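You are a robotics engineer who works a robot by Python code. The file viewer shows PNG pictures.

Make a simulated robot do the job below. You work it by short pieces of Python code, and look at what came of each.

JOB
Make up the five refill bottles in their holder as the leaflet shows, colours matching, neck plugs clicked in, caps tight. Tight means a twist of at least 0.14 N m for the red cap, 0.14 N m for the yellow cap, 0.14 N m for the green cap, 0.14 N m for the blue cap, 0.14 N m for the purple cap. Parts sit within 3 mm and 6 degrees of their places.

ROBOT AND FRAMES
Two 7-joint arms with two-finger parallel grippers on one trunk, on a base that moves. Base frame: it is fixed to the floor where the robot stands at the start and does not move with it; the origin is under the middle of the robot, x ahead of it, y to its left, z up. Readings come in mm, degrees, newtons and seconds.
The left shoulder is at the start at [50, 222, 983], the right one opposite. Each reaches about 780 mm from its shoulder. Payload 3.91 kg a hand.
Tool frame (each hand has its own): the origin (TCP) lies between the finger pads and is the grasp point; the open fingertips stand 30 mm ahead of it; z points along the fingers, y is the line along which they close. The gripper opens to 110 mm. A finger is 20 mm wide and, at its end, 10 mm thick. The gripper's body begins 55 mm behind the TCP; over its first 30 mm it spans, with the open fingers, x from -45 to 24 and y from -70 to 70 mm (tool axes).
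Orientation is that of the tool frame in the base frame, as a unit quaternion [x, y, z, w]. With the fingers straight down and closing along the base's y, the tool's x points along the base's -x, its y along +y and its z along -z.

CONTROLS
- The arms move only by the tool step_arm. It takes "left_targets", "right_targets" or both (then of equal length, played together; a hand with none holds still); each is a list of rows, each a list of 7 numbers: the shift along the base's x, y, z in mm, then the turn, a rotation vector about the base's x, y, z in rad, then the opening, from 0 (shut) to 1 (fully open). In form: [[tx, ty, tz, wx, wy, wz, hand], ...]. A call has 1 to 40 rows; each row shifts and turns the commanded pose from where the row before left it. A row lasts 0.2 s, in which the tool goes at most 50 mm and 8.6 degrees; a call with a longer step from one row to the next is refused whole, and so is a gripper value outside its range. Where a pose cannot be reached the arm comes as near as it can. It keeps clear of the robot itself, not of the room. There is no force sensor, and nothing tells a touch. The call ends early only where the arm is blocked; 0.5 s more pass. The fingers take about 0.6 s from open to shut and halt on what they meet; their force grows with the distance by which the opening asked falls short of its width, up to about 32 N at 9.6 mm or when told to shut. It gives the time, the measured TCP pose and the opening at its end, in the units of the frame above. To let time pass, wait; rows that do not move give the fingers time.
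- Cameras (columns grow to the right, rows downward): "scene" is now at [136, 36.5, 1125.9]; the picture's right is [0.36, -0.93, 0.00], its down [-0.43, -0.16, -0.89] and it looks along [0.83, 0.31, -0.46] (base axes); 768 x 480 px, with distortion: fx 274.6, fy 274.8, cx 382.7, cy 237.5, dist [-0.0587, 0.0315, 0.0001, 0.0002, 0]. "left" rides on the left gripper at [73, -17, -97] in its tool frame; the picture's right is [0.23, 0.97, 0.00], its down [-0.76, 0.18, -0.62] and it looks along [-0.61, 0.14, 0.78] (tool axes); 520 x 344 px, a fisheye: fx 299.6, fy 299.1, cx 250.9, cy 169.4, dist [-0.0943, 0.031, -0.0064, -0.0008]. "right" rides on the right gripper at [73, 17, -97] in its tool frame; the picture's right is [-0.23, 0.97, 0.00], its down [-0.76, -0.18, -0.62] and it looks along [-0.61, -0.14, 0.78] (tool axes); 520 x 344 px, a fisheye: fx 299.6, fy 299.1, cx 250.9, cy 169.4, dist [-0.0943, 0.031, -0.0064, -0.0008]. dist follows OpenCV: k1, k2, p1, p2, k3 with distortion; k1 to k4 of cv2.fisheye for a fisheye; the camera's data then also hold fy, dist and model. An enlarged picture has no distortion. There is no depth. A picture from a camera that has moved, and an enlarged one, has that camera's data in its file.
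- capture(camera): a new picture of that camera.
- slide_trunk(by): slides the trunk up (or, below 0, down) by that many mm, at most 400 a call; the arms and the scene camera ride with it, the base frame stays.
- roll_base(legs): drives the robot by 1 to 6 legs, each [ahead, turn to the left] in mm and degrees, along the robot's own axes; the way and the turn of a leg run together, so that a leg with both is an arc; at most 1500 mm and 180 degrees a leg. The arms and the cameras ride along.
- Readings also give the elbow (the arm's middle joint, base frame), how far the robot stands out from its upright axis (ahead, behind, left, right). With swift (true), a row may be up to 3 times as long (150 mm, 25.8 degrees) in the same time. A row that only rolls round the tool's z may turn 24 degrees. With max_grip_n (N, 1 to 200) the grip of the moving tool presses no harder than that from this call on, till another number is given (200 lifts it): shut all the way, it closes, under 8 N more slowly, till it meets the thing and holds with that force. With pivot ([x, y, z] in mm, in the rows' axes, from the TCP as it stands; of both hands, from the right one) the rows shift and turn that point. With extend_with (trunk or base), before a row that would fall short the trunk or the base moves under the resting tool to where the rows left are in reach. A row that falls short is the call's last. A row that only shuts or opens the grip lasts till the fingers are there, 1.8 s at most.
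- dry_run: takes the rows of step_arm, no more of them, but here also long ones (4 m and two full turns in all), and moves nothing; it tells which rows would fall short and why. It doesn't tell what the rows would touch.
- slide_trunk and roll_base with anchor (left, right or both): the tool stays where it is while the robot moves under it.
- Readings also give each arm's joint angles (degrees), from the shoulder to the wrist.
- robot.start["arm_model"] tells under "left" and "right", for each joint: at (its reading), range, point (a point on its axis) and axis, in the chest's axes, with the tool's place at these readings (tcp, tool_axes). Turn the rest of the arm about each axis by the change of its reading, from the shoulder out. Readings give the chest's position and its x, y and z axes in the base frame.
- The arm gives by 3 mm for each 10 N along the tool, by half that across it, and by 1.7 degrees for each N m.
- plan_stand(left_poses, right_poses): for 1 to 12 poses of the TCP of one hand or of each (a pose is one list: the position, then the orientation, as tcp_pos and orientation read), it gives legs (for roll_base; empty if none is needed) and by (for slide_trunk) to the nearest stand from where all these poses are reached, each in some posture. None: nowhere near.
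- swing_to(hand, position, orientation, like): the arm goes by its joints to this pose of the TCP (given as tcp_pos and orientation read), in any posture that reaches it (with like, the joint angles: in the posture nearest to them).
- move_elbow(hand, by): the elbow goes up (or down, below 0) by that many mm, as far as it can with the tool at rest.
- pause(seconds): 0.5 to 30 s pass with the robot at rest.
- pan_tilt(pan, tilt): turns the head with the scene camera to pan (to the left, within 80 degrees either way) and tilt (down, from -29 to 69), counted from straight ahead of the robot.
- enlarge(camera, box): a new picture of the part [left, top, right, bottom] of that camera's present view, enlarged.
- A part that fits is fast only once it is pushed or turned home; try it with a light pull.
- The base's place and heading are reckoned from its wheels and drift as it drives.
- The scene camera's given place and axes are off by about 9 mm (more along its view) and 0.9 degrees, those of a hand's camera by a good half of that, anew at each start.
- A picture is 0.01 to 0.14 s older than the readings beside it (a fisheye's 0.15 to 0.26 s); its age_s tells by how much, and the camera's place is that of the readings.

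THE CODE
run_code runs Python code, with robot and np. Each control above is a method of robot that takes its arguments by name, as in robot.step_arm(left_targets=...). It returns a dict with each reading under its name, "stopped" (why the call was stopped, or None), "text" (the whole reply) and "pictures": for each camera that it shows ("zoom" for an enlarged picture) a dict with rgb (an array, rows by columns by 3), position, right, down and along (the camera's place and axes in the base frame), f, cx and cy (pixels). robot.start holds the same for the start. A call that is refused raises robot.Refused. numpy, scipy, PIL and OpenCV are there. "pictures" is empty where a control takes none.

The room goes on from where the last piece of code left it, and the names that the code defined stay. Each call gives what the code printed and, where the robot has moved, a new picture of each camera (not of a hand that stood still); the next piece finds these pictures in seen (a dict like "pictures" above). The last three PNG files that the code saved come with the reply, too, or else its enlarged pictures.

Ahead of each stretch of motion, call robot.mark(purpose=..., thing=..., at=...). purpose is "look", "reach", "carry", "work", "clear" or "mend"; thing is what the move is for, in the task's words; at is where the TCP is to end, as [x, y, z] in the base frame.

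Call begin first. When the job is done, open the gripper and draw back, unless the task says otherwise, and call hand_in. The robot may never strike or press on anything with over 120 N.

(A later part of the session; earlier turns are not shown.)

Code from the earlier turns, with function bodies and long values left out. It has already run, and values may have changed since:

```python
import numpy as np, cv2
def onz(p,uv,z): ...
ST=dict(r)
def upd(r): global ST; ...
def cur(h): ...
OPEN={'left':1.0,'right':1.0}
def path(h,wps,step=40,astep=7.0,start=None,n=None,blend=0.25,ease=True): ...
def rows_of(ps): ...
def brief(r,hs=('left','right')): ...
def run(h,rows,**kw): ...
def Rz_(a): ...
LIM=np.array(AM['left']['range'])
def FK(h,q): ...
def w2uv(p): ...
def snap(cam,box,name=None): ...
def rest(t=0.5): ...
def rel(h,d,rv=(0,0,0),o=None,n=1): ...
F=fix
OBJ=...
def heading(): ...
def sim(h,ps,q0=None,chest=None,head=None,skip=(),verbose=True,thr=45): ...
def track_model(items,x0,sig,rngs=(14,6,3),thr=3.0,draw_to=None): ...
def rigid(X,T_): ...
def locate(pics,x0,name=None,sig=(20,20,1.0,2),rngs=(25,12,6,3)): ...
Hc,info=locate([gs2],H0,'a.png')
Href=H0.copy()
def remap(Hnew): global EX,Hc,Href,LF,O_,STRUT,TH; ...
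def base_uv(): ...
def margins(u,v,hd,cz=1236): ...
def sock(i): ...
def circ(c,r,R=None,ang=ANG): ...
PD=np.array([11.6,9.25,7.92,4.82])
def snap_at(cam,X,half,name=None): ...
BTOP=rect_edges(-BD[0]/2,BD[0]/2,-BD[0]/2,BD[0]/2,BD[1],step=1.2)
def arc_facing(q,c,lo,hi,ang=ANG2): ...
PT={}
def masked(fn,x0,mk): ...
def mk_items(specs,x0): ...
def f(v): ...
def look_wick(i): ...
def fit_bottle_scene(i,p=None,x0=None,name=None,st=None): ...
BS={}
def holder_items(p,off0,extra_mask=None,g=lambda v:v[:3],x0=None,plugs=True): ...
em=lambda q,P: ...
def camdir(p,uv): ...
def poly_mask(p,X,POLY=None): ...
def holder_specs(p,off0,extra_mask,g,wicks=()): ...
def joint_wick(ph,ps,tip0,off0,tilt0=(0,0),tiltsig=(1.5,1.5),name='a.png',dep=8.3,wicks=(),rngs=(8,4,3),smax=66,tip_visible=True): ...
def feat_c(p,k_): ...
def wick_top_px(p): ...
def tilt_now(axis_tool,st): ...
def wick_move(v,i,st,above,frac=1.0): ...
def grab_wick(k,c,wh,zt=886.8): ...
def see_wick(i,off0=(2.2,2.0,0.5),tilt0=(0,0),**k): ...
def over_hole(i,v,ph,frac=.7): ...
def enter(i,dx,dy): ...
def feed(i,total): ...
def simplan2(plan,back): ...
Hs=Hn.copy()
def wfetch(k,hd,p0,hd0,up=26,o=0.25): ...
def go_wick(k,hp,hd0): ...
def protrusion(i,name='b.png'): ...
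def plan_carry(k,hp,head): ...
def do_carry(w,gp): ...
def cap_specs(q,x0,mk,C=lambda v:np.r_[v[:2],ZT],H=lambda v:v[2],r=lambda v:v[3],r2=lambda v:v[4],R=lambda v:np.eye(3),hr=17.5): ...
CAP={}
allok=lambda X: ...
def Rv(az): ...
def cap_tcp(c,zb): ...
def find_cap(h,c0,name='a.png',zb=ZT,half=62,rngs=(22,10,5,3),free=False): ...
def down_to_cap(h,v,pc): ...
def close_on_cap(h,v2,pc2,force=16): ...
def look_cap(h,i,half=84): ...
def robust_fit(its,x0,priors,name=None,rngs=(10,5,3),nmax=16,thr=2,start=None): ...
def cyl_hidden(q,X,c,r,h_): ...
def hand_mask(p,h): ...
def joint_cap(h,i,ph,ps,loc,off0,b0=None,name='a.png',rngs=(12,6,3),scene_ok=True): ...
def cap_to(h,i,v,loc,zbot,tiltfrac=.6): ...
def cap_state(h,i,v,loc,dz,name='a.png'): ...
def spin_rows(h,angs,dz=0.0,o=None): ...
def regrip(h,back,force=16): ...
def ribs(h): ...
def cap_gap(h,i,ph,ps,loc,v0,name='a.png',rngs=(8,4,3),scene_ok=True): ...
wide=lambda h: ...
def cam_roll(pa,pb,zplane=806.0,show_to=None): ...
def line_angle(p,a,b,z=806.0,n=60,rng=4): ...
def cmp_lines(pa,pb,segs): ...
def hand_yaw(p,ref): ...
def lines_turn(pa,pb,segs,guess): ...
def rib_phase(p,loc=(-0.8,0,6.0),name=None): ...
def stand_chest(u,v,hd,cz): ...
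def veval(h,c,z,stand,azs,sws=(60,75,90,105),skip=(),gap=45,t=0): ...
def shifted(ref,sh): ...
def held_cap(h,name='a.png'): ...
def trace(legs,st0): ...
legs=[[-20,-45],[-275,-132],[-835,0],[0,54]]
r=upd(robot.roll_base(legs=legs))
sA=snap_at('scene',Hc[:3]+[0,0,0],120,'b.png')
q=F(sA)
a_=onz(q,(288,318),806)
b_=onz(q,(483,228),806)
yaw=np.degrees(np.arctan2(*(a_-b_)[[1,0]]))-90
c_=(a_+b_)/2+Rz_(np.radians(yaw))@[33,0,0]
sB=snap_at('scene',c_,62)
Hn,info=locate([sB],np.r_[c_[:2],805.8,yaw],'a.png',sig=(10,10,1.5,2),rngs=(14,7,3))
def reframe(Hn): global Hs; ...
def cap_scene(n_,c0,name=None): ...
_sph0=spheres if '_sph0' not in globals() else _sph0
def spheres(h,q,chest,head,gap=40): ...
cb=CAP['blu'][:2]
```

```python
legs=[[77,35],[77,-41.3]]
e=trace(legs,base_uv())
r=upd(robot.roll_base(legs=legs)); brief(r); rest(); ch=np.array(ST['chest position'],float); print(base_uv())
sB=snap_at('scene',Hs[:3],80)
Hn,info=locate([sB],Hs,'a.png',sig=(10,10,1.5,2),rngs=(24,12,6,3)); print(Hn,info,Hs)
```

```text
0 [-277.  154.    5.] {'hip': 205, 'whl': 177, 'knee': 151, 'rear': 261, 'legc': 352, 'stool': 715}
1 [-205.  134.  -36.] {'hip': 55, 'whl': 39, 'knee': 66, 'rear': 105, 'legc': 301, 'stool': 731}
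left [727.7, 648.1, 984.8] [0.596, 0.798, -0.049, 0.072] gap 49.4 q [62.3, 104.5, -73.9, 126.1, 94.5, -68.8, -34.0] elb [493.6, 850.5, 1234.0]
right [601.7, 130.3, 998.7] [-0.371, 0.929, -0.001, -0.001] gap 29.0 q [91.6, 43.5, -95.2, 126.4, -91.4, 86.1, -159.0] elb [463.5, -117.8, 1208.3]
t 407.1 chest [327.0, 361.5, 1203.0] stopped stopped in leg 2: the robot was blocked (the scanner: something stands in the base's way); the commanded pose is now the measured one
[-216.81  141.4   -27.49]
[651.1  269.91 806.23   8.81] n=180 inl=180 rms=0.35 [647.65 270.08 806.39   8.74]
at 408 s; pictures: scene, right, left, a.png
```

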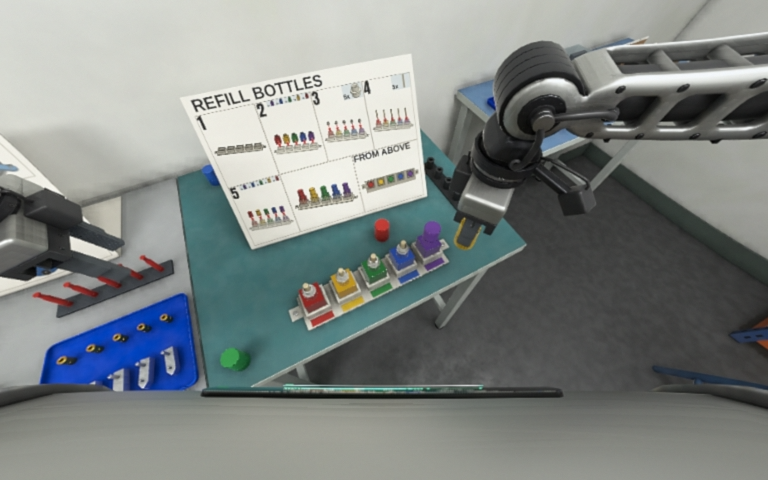

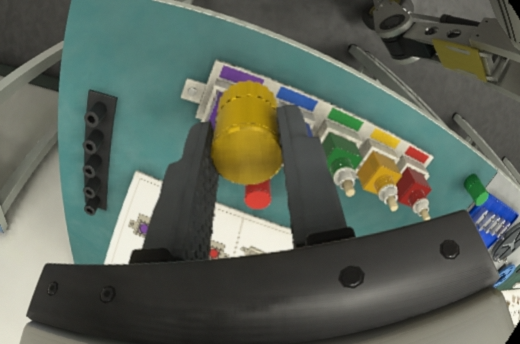

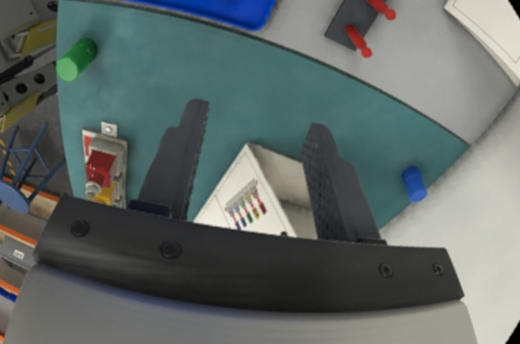

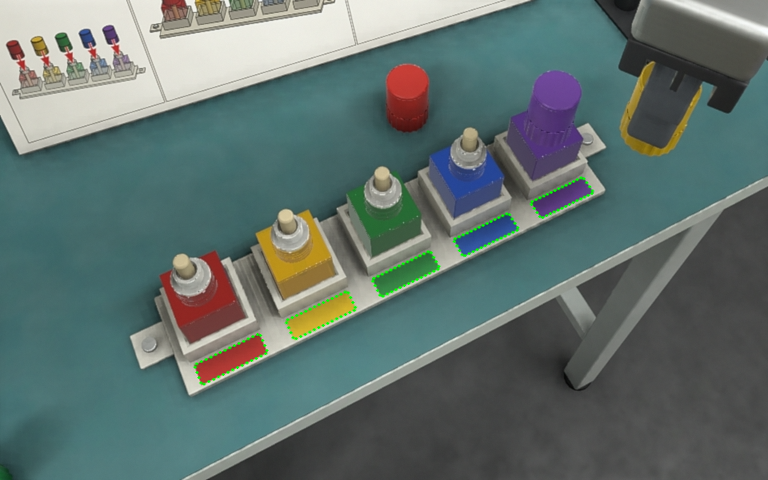

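```python
reframe(Hn); print(base_uv())
for j in range(4):
    p=snap_at('scene',sock(j)+[0,0,55],26); q=F(p); X,T_=BTOP; x0=BS[j].copy(); m=rigid(X,T_); P0,T0=m(x0); nr=np.c_[T0[:,1],-T0[:,0],0*T0[:,0]]
    sp=[(q,'chroma',m,lambda P:(((q['position']-P)*nr).sum(1)<-3)&cyl_hidden(q,P,x0[:3]+[0,0,44],13.5,45)),
        (q,'chroma',lambda v,a=arc_facing(q,x0[:3],0,85): circ(v[:3]+[0,0,61.15],PD[0]-.05,None,a),allok)]
    v,sd,info=robust_fit(mk_items(sp,x0),x0,lambda v:(v-x0)/[2,2,.05,2],'a.png' if j==1 else None,(10,5,3)); print(j,v,v-BS[j],info); BS[j]=v; PT[j][:2]=v[:2]
cap_scene('red',CAP['red'])
def az_now(h): x=cur(h)[1].apply([1,0,0]); return np.degrees(np.arctan2(x[1],x[0]))%360
def start_az(h,w_fn,az_guess,j7=-166,**k):
    az=az_guess
    for it_ in range(3):
        q,mg,wo,err=sim(h,path(h,w_fn(az),step=48,astep=8.2),verbose=False,**k); az+=q[6]-j7
    return az
p0,R0=cur('right'); ps=cap_tcp(PT[1][:2]+[2,1],896.5); OPEN['right']=0.27
wf=lambda az:[(ps+[0,0,0],Rv(az))]
az=start_az('right',lambda az:wf(az)+[(ps-[0,0,36],)],az_now('right')+25); print(az_now('right'),az)
q,mg,wo,err=sim('right',path('right',wf(az)+[(ps-[0,0,36],)],step=48,astep=8.2),skip=('sock1',),thr=60)
sim('right',[(ps-[0,0,44],Rv(az-a),0.36) for a in range(0,341,10)],q0=q,skip=('sock1',),thr=60); OPEN['right']=0.0
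```

```text
[-220.03  142.46  -27.56]
0 [632.83 392.11 806.73   8.94] [-0.24 -0.73  0.   -0.02] (77, 78)
1 [641.47 330.49 806.72   8.55] [-0.55 -1.46 -0.   -0.25] (79, 79)
2 [650.94 268.78 806.72   8.65] [-0.57 -2.3  -0.   -0.29] (73, 73)
3 [660.   208.64 806.73   8.61] [-0.41 -1.25  0.   -0.02] (70, 71)
red [739.74 223.3   44.97  15.1   15.65] n=129 inl=122 rms=0.51 [165.9 -58.9]
Traceback (most recent call last):
  File "code266", line 12, in start_az
    q,mg,wo,err=sim(h,path(h,w_fn(az),step=48,astep=8.2),verbose=False,**k); az+=q[6]-j7
                ~~~^^^^^^^^^^^^^^^^^^^^^^^^^^^^^^^^^^^^^^^^^^^^^^^^^^^^^^^^
  File "code47", line 34, in sim
    q=track(h,q,pt,Rt,2); Q.append(q); err=max(err,np.linalg.norm(FK(h,q)[0]-pt))
  File "code47", line 25, in track
    p,R,*_=FK(h,q); e=np.r_[pt-p,Rot.from_matrix(Rt@R.T).as_rotvec()*300]
           ~~^^^^^
  File "code21", line 15, in FK
    return W+R7@[0,0,-190.],R7@T0,S,E,W,R3,R4
                            ~~^~~
ValueError: matmul: Input operand 1 has a mismatch in its core dimension 0, with gufunc signature (n?,k),(k,m?)->(n?,m?) (size 116 is different from 3)
at 408 s; pictures: a.png
```

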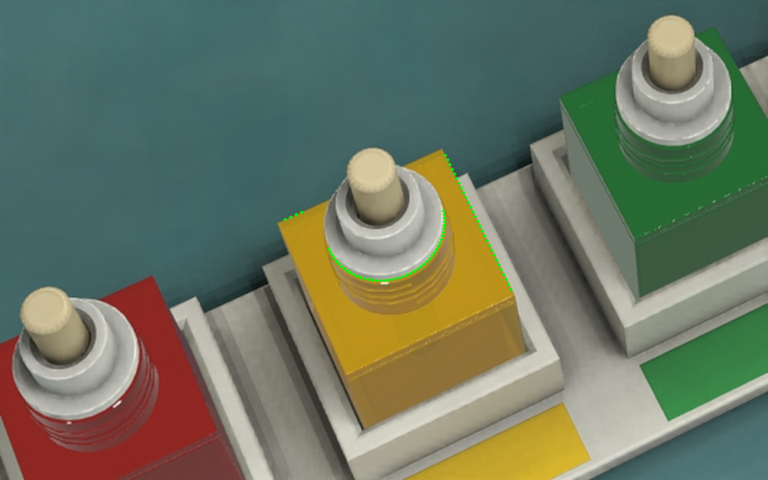

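```python
T0=np.diag([-1.,1,-1]); OPEN['right']=0.0
print(Rz_(np.radians(heading()))@FK('right',np.array(ST['right_joint angles'],float))[0]+ch,cur('right')[0])
class opening:
    def __init__(s,h,o): s.h,s.o=h,o
    def __enter__(s): s.old=OPEN[s.h]; OPEN[s.h]=s.o
    def __exit__(s,*a): OPEN[s.h]=s.old
with opening('right',0.27):
    az=start_az('right',lambda az:wf(az)+[(ps-[0,0,36],)],az_now('right')+25); print(az_now('right'),az)
    q,mg,wo,err=sim('right',path('right',wf(az)+[(ps-[0,0,36],)],step=48,astep=8.2),skip=('sock1',),thr=60)
    sim('right',[(ps-[0,0,44],Rv(az-a),0.36) for a in range(0,341,10)],q0=q,skip=('sock1',),thr=60)
print(OPEN, cur('right')[0], ps)
```

```text
[602.84 131.73 997.05] [601.7 130.3 998.7]
223.53892036033304 248.50773783068016
rows 7 end q [  82.    1. -102.  101. -100.   80. -166.] swiv 89 margins [78. 24. 45. 18. 64. 29.  6.] err 0.0 {'sock0': (28, 6), 'sock2': (32, 6), 'sock3': (51, 3)}
rows 34 end q [  44.   -2.  -68.  100. -137.  114.  155.] swiv 139 margins [89. 21. 45. 44. 27.  1. 11.] err 0.0 {'sock0': (10, 24), 'sock2': (13, 24)}
{'left': 0.45, 'right': 0.0} [601.7 130.3 998.7] [643.47 331.49 950.  ]
at 408 s; pictures: none, as the robot has not moved
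```

```python
import inspect
from PIL import Image
r=robot.capture(camera='scene'); Image.fromarray(r['pictures']['scene']['rgb']).resize((1536,960),Image.LANCZOS).save('s.png')
r2=robot.capture(camera='right'); Image.fromarray(r2['pictures']['right']['rgb']).resize((1040,688),Image.LANCZOS).save('r.png')
brief(ST); print(cur('right')[0],az_now('right'),OPEN); print(LIM)
```

```text
left [727.8, 648.1, 984.8] [0.596, 0.798, -0.049, 0.072] gap 49.4 q [62.3, 104.5, -73.9, 126.1, 94.5, -68.8, -34.0] elb [493.6, 850.5, 1234.0]
right [601.7, 130.3, 998.7] [-0.371, 0.929, -0.001, -0.001] gap 29.0 q [91.6, 43.5, -95.2, 126.4, -91.4, 86.1, -159.0] elb [463.5, -117.8, 1208.3]
t 407.6 chest [327.0, 361.5, 1203.0] stopped None
[601.7 130.3 998.7] 223.53892036033304 {'left': 0.45, 'right': 0.0}
[[ -66.  170.]
 [ -23.  147.]
 [-147.  147.]
 [   2.  144.]
 [-164.  164.]
 [-115.  115.]
 [-172.  172.]]
at 408 s; pictures: s.png, r.png
```

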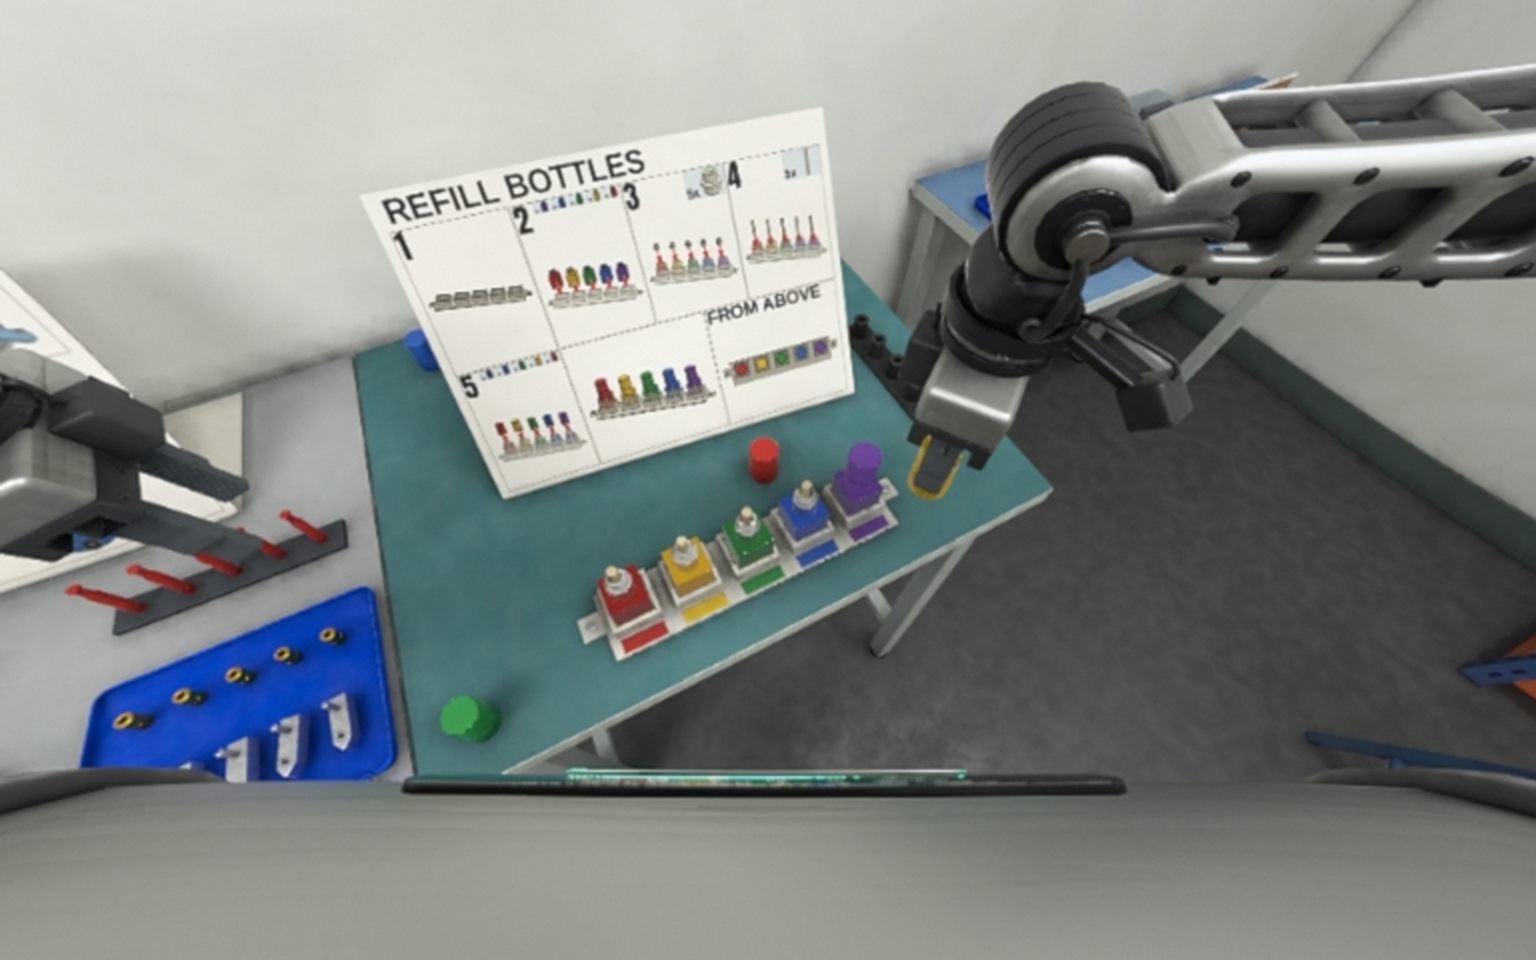

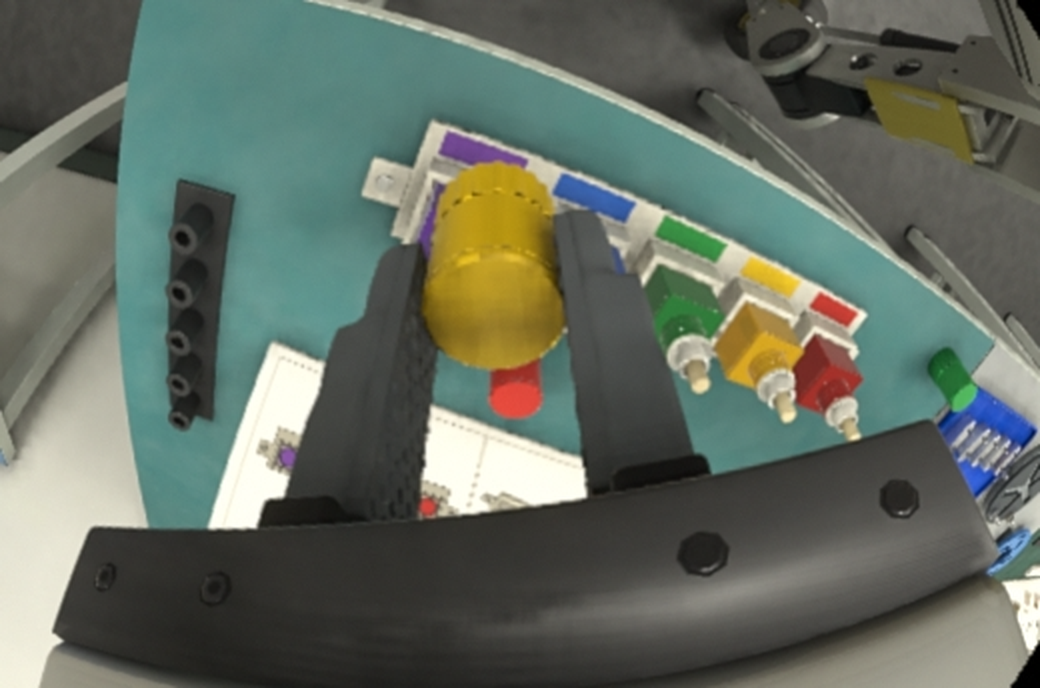

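```python
h='right'; i=1
ps=cap_tcp(PT[i][:2]+[2,1],896.5); print(ps)
w=lambda az:[(np.r_[cur(h)[0][:2]*.35+ps[:2]*.65,990],None),(ps,Rv(az))]
w=lambda az:[(np.r_[cur(h)[0][:2]*.2+ps[:2]*.8,985],Rv(az-4)),(ps,Rv(az))]
az=start_az(h,w,248.5); print(az)
P1=path(h,w(az),step=48,astep=8.2); q1,mg,wo,err=sim(h,P1)
pz=cap_tcp(PT[i][:2],860)
P2=[P1[-1],(pz,Rv(az),0.26)]+[(pz,Rv(az-a),0.26) for a in np.arange(15,331,15)]
q2,mg,wo,err=sim(h,P2,q0=q1,skip=('sock1',))
rows=rows_of(P1)+rows_of(P2)
print(len(rows)); print(robot.dry_run(right_targets=rows[:40])['text'])
```

```text
[643.47 331.49 950.  ]
248.98032372142868
rows 7 end q [  86.    2.  -98.  103.  -96.   83. -166.] swiv 88 margins [78. 25. 49. 18. 68. 29.  6.] err 0.0 {'sock1': (27, 6)}
rows 23 end q [  49.   -0.  -72.  101. -130.  111.  150.] swiv 132 margins [86. 23. 45. 42. 34.  4.  6.] err 0.0 {'sock0': (16, 16), 'sock2': (18, 17)}
30
every row is in reach
at 408 s; pictures: scene
```

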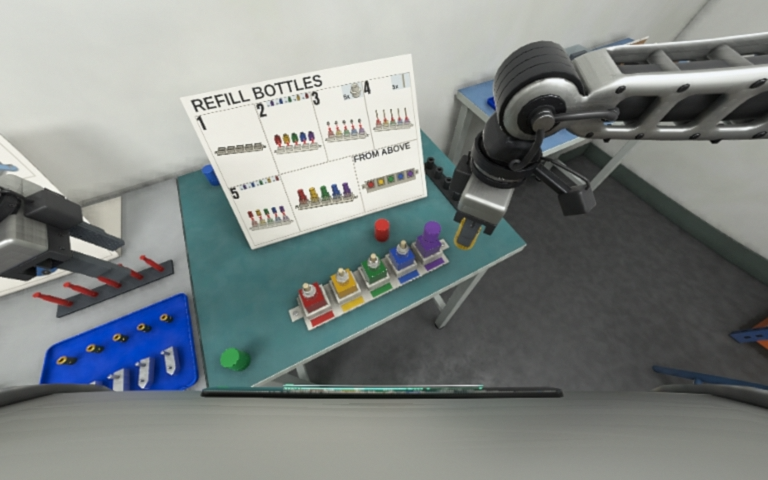

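```python
robot.mark(purpose='carry',thing='yellow cap',at=[float(x) for x in cap_tcp(PT[1][:2],861.5)])
r=run(h,rows_of(P1)); rest()
ph,ps_=look_cap(h,i)
vj,loc=joint_cap(h,i,ph,ps_,(0.3,0,8.3),(2,2,0))
print(vj,loc)
```

```text
right [645.5, 332.5, 950.3] [-0.566, 0.825, 0.001, 0.001] gap 29.0 q [85.1, 1.9, -97.6, 102.4, -96.5, 83.3, -166.2] elb [588.1, 48.0, 1176.2]
t 409.5 chest [327.0, 361.6, 1203.0] stopped None
bottle [641.51 330.51   8.83] cap [645.19 331.11 897.33] tilt [-0.02 -0.22] off [-1.7   2.09  1.97] in tool [1.24 0.35 6.8 ] (332, 356) sd [0.06 0.05 0.2  0.19 0.17]
to axis [-3.68 -0.6 ] above shoulder 45.96
[641.51 330.51   8.83 645.19 331.11 897.33  -0.02  -0.22  -1.7    2.09   1.97] [1.24 0.35 6.8 ]
at 410 s; pictures: scene, right, a.png
```

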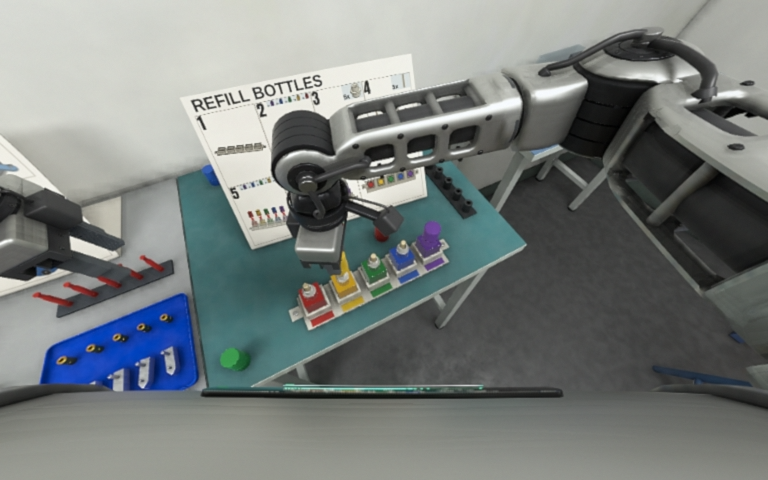

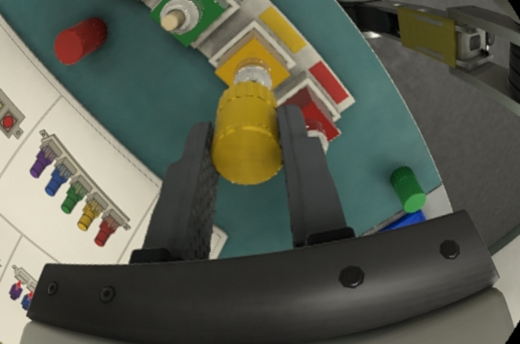

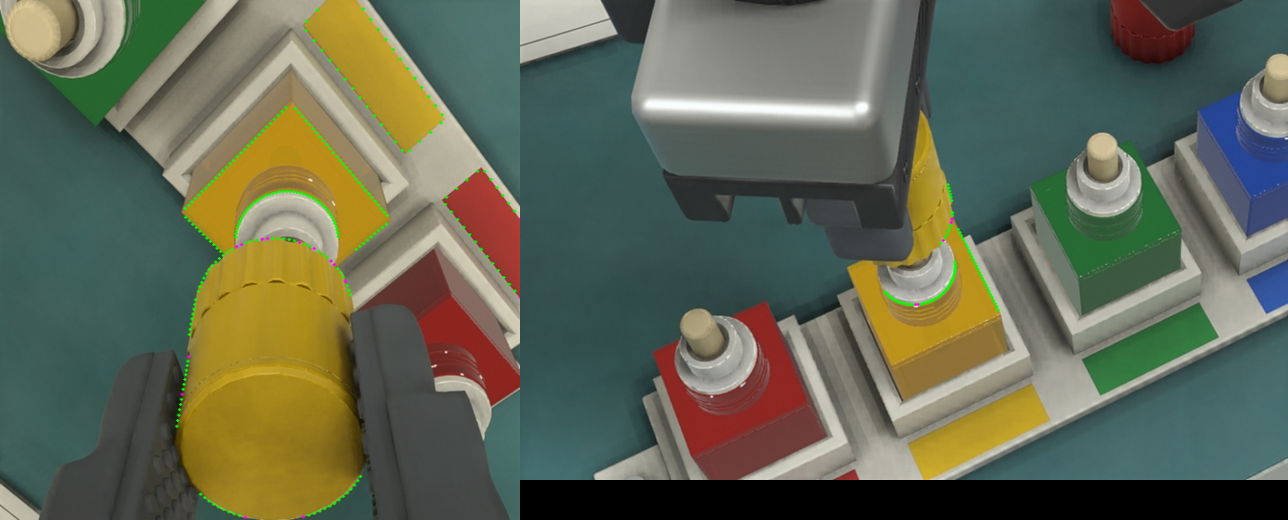

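```python
vk,loc,ph,ps_=cap_to(h,i,vj,np.array([0.9,0.25,7.3]),872.0)
print(vk,loc)
```

```text
right [640.6, 332.4, 926.5] [-0.566, 0.825, 0.002, 0.002] gap 29.0 q [82.7, 1.7, -100.3, 102.0, -99.5, 81.1, -165.7] elb [588.5, 50.5, 1164.4]
t 411.0 chest [327.0, 361.5, 1203.0] stopped None
bottle [641.47 330.53   8.83] cap [640.83 331.17 871.95] tilt [ 0.19 -0.38] off [-1.53  1.44  2.34] in tool [1.51 0.45 6.56] (218, 242) sd [0.07 0.07 0.26 0.21 0.19]
to axis [ 0.64 -0.64] above shoulder 20.58
[641.47 330.53   8.83 640.83 331.17 871.95   0.19  -0.38  -1.53   1.44   2.34] [1.51 0.45 6.56]
at 411 s; pictures: scene, right, a.png
```

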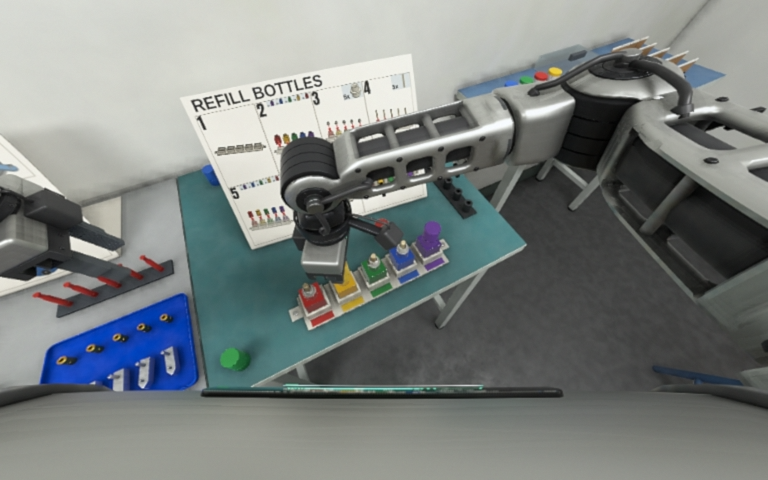

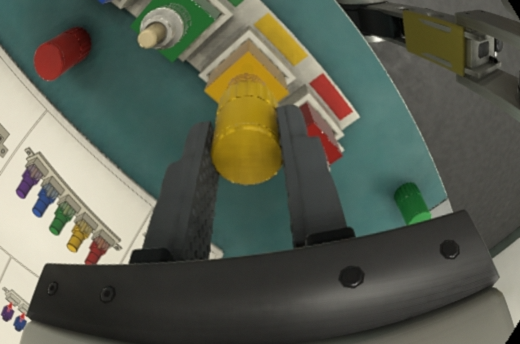

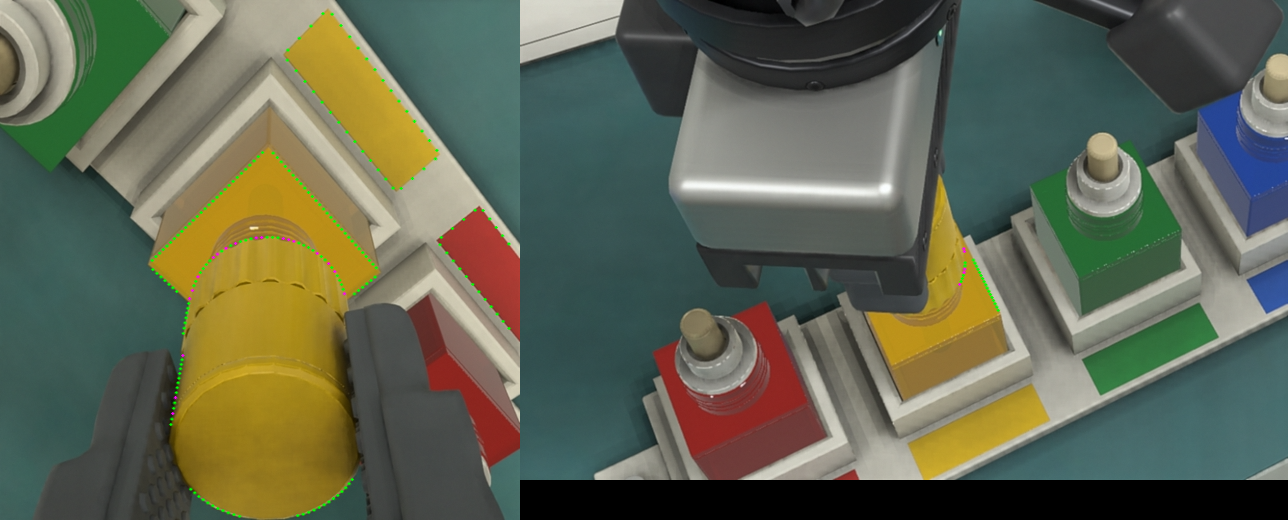

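```python
run(h,rel(h,(0.5,-1.0,-1))+rel(h,(0,0,-4.5))+rel(h,(0,0,-4))+rel(h,(0,0,-2.2))); rest()
vk2,loc2,ph,ps_=cap_state(h,i,vk,loc,-11.0)
g=cap_gap(h,i,ph,ps_,loc2,np.r_[vk2[:3],10.5],name='b.png')
```

```text
right [640.7, 332.2, 916.0] [-0.566, 0.825, 0.002, 0.002] gap 29.0 q [81.7, 1.7, -101.3, 101.2, -100.5, 80.1, -166.3] elb [586.7, 51.6, 1157.0]
t 412.4 chest [326.5, 361.4, 1203.1] stopped None
bottle [642.36 330.69   8.75] cap [642.01 330.19 862.66] tilt [ 0.21 -0.44] off [-2.21  3.2   1.57] in tool [1.5  0.48 6.63] (210, 229) sd [0.07 0.07 0.3  0.19 0.17]
to axis [0.34 0.49] above shoulder 11.29
bottle [642.32 330.85] yaw rel -0.28 lift 1.38 GAP 10.12 +- 0.25 tilt [ 0.24 -0.21] (224, 248)
at 413 s; pictures: scene, right, a.png, b.png
```

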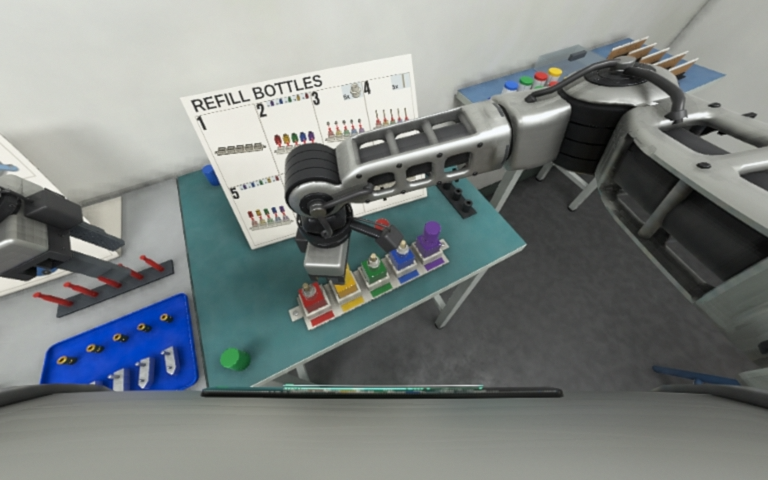

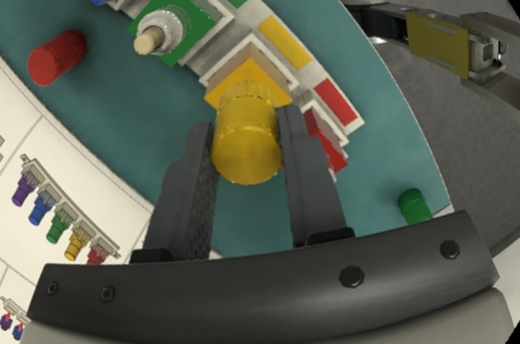

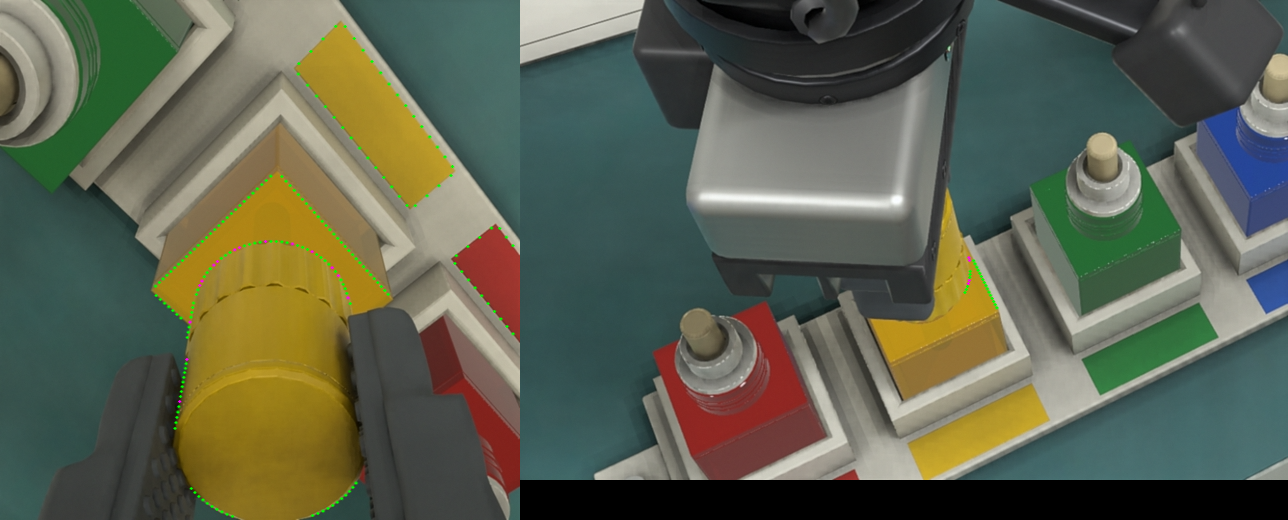

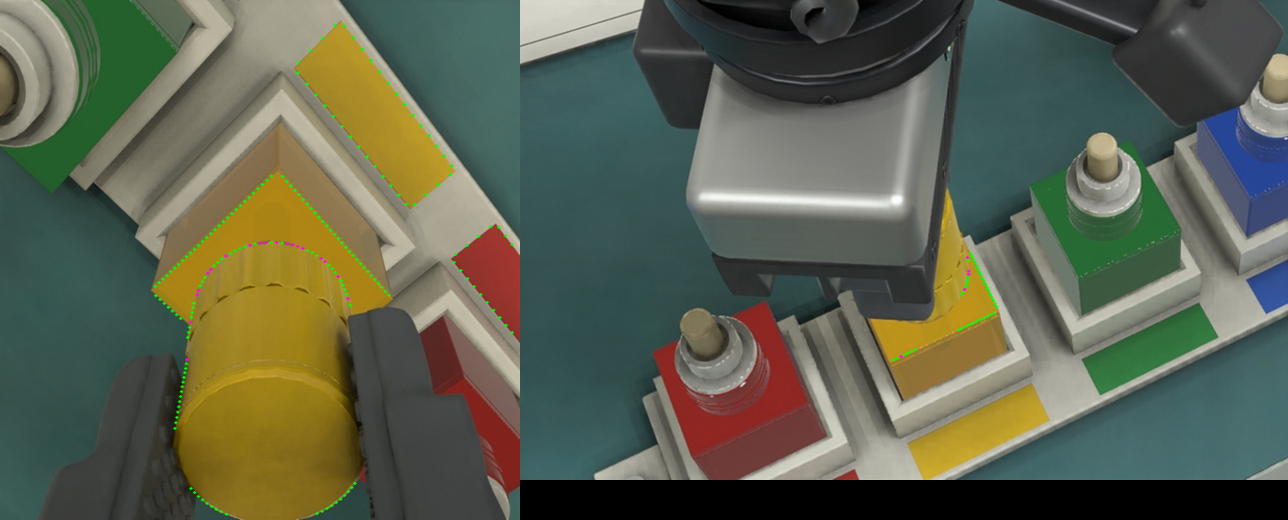

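```python
robot.mark(purpose='work',thing='yellow cap',at=[640.7,332.2,906.5])
STROKE=[10,20]+[23.5]*12+[18]
print(sum(STROKE))
r=run(h,spin_rows(h,STROKE,dz=-3.6)); rest()
ph,ps_=look_cap(h,i)
g=cap_gap(h,i,ph,ps_,loc2,np.r_[g[:3],7.3],name='b.png')
```

```text
330.0
right [641.3, 331.0, 912.8] [0.761, -0.648, 0.0, 0.002] gap 29.0 q [58.1, 1.8, -80.6, 100.6, -120.5, 102.8, 155.0] elb [546.3, 62.6, 1047.7]
t 416.3 chest [326.3, 362.2, 1205.2] stopped None
bottle [641.77 331.32] yaw rel -1.29 lift 1.36 GAP 6.97 +- 0.19 tilt [ 0.66 -0.07] (175, 200)
at 417 s; pictures: scene, right, b.png
```

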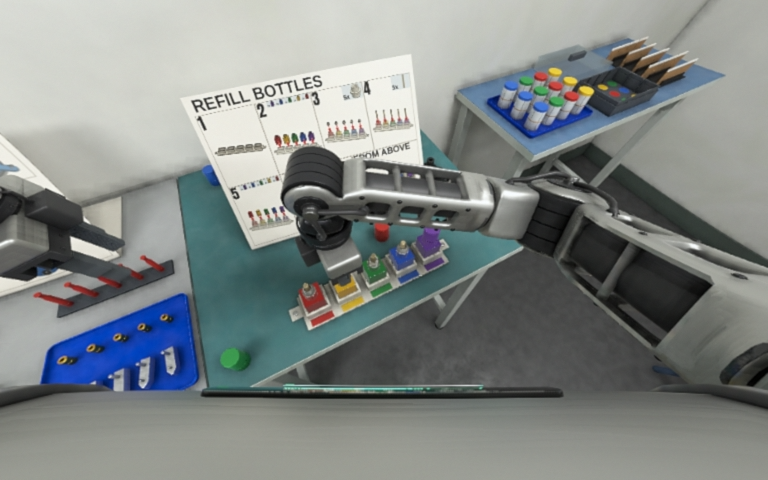

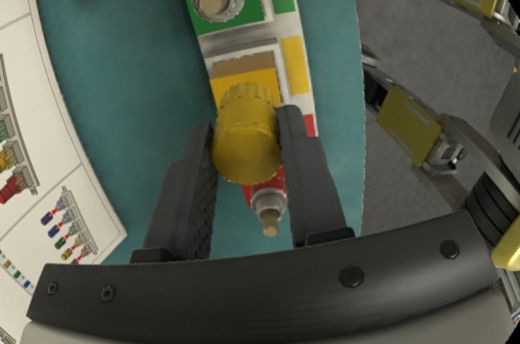

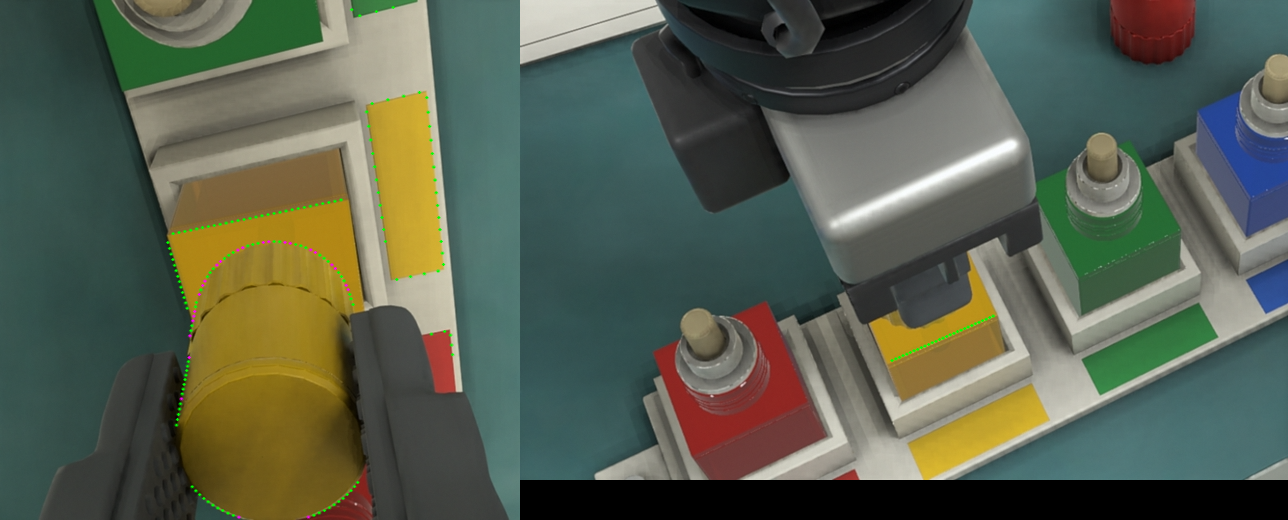

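```python
r=regrip(h,330,force=24); print(r['right_finger_gap'])
assert abs(r['right_finger_gap']-29.2)<1.2 and not r['stopped']
r=run(h,spin_rows(h,STROKE,dz=-3.1)); rest()
ph,ps_=look_cap(h,i)
g=cap_gap(h,i,ph,ps_,np.array([1.0,0.3,5.5]),np.r_[g[:3],3.9],name='b.png')
```

```text
right [641.6, 332.5, 910.0] [-0.567, 0.824, 0.002, -0.001] gap 29.0 q [85.7, 0.3, -106.2, 100.4, -97.2, 74.8, -165.9] elb [589.9, 58.2, 1174.9]
t 421.7 chest [326.9, 361.9, 1205.1] stopped None
29.0
right [641.9, 330.7, 906.8] [0.761, -0.649, -0.003, 0.0] gap 29.0 q [58.3, 2.2, -81.8, 100.1, -120.2, 101.0, 155.1] elb [550.0, 62.7, 1052.1]
t 425.3 chest [326.1, 360.3, 1206.5] stopped None
bottle [641.64 330.99] yaw rel -1.42 lift 2.27 GAP 4.15 +- 0.15 tilt [1.01 0.24] (157, 179)
at 426 s; pictures: scene, right, b.png
```

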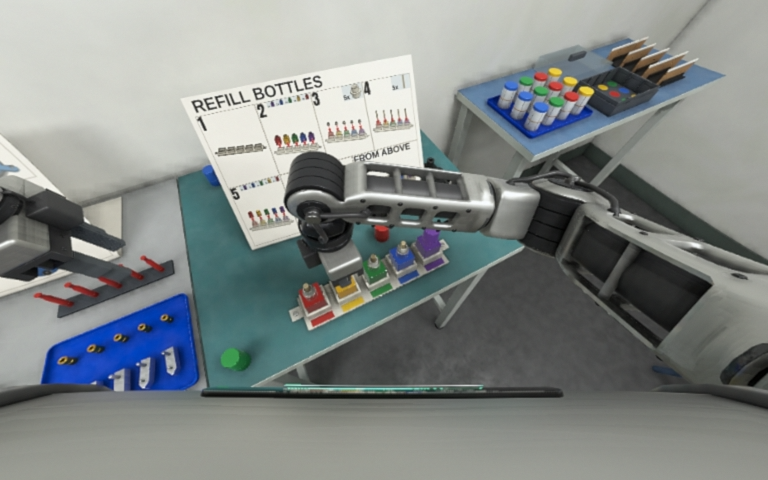

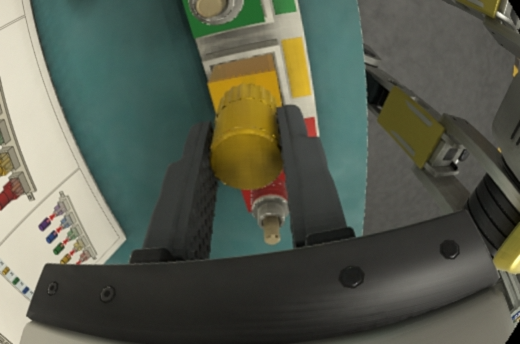

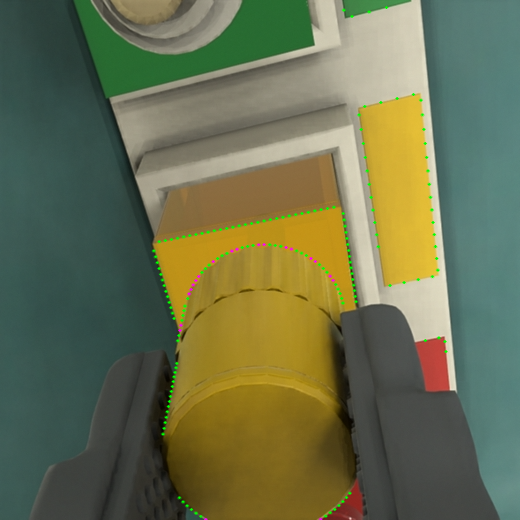

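```python
r=regrip(h,330,force=24); print(r['right_finger_gap'])
assert abs(r['right_finger_gap']-29.2)<1.2 and not r['stopped']
r=run(h,spin_rows(h,STROKE,dz=-3.1)); rest()
ph,ps_=look_cap(h,i)
g=cap_gap(h,i,ph,ps_,np.array([1.0,0.3,5.0]),np.r_[g[:3],1.2],name='b.png')
```

```text
right [641.7, 331.0, 906.6] [-0.568, 0.823, 0.002, -0.001] gap 29.0 q [85.4, 0.1, -106.7, 100.2, -97.5, 74.3, -166.0] elb [588.2, 56.2, 1178.0]
t 430.5 chest [326.2, 360.2, 1206.9] stopped None
29.0
right [641.1, 331.4, 903.3] [0.759, -0.651, -0.003, 0.0] gap 29.0 q [58.8, 2.3, -82.4, 100.3, -119.8, 100.5, 155.9] elb [547.7, 63.5, 1049.9]
t 434.1 chest [327.0, 361.4, 1202.6] stopped None
bottle [641.62 330.93] yaw rel -1.43 lift 2.2 GAP 1.37 +- 0.15 tilt [ 1.19 -0.14] (143, 162)
at 435 s; pictures: scene, right, b.png
```

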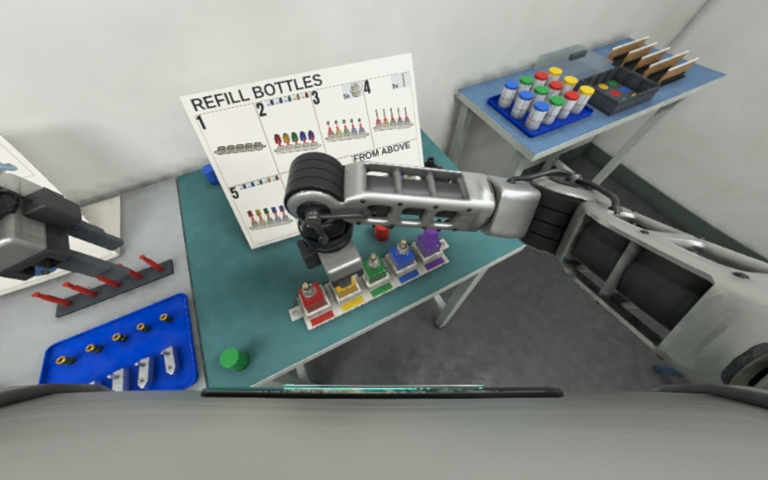

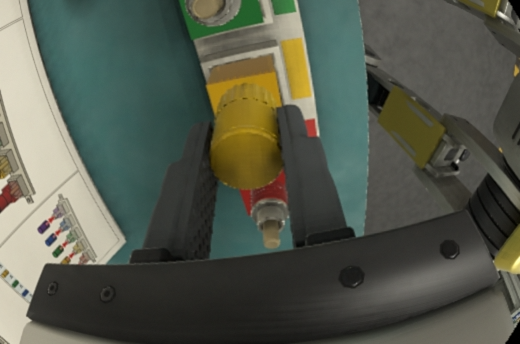

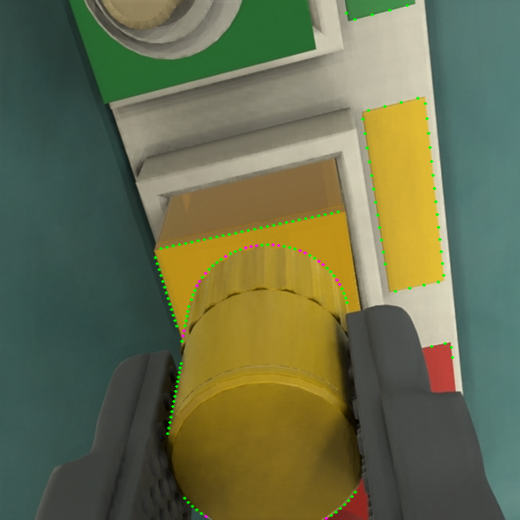

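```python
r=regrip(h,90,force=24); rest(); pa=ribs(h)
r=run(h,spin_rows(h,[9,15,15,15],dz=-0.8)); rest(); pb=ribs(h)
def side(ps,name='c.png',box=None):
    ims=[p['rgb'] if box is None else p['rgb'][box[1]:box[3],box[0]:box[2]] for p in ps]
    Image.fromarray(np.hstack(ims)).save(name)
print(pa['rgb'].shape); side([pa,pb])
for p in (pa,pb): print(rib_phase(p,loc=(0.8,0,5.0)))
```

```text
right [641.2, 331.0, 903.4] [0.997, 0.08, 0.0, 0.005] gap 28.7 q [69.9, 2.4, -92.7, 100.2, -110.6, 90.6, 70.6] elb [572.4, 53.3, 1095.9]
t 437.1 chest [327.1, 361.3, 1202.6] stopped None
right [641.1, 330.6, 903.0] [0.924, -0.383, 0.0, 0.004] gap 28.7 q [63.9, 2.5, -87.3, 100.0, -115.3, 96.1, 122.2] elb [559.4, 56.1, 1070.4]
t 438.9 chest [327.1, 361.3, 1202.6] stopped None
(520, 520, 3)
(20, np.float64(10.34), np.float64(9.5), array([640.93, 332.17, 854.69,   7.4 ]), (97, 151))
(20, np.float64(10.86), np.float64(9.28), array([639.37, 332.76, 853.99,   6.63]), (84, 127))
at 439 s; pictures: scene, right, c.png
```

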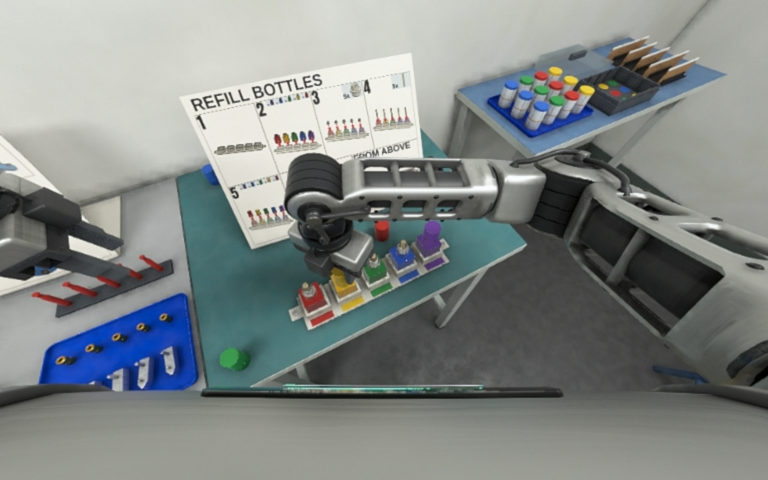

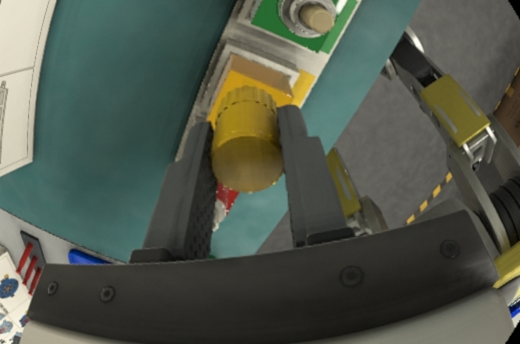

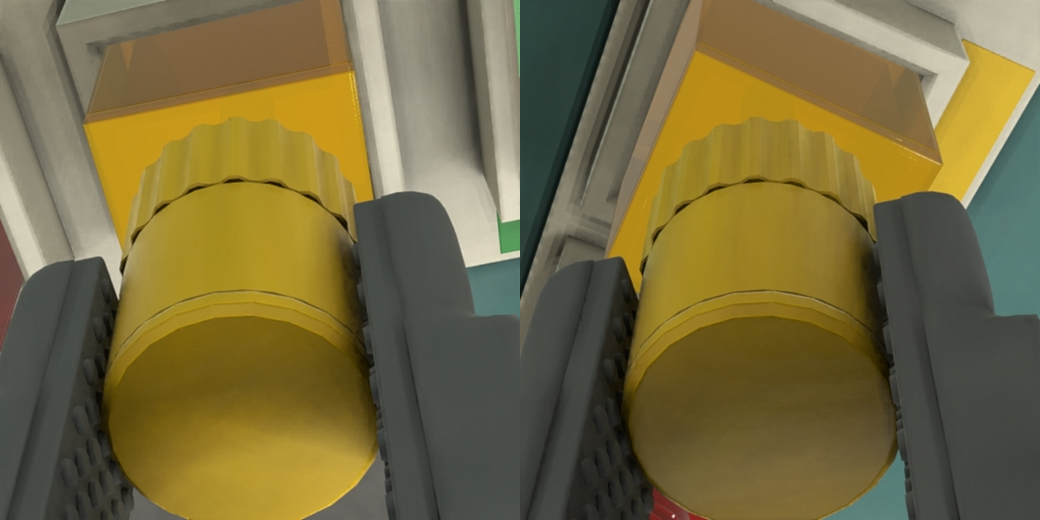

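```python
r=run(h,spin_rows(h,[10,12,12,7],dz=-0.3)); rest(); pc_=ribs(h)
side([pb,pc_]); print(rib_phase(pc_,loc=(0.8,0,5.0)))
ph,ps_=look_cap(h,i)
g=cap_gap(h,i,ph,ps_,np.array([1.0,0.3,4.5]),np.r_[g[:3],1.0],name='b.png')
```

```text
right [640.5, 329.7, 902.6] [0.734, -0.679, -0.002, 0.001] gap 29.1 q [57.4, 2.2, -81.6, 100.1, -121.2, 101.3, 159.3] elb [546.0, 60.9, 1045.6]
t 440.5 chest [327.0, 361.5, 1205.0] stopped None
(20, np.float64(8.21), np.float64(5.93), array([639.97, 332.97, 853.71,   6.5 ]), (91, 137))
bottle [641.6  331.16] yaw rel -2.19 lift 1.9 GAP 0.87 +- 0.14 tilt [ 0.93 -0.06] (141, 160)
at 441 s; pictures: scene, right, c.png, b.png
```

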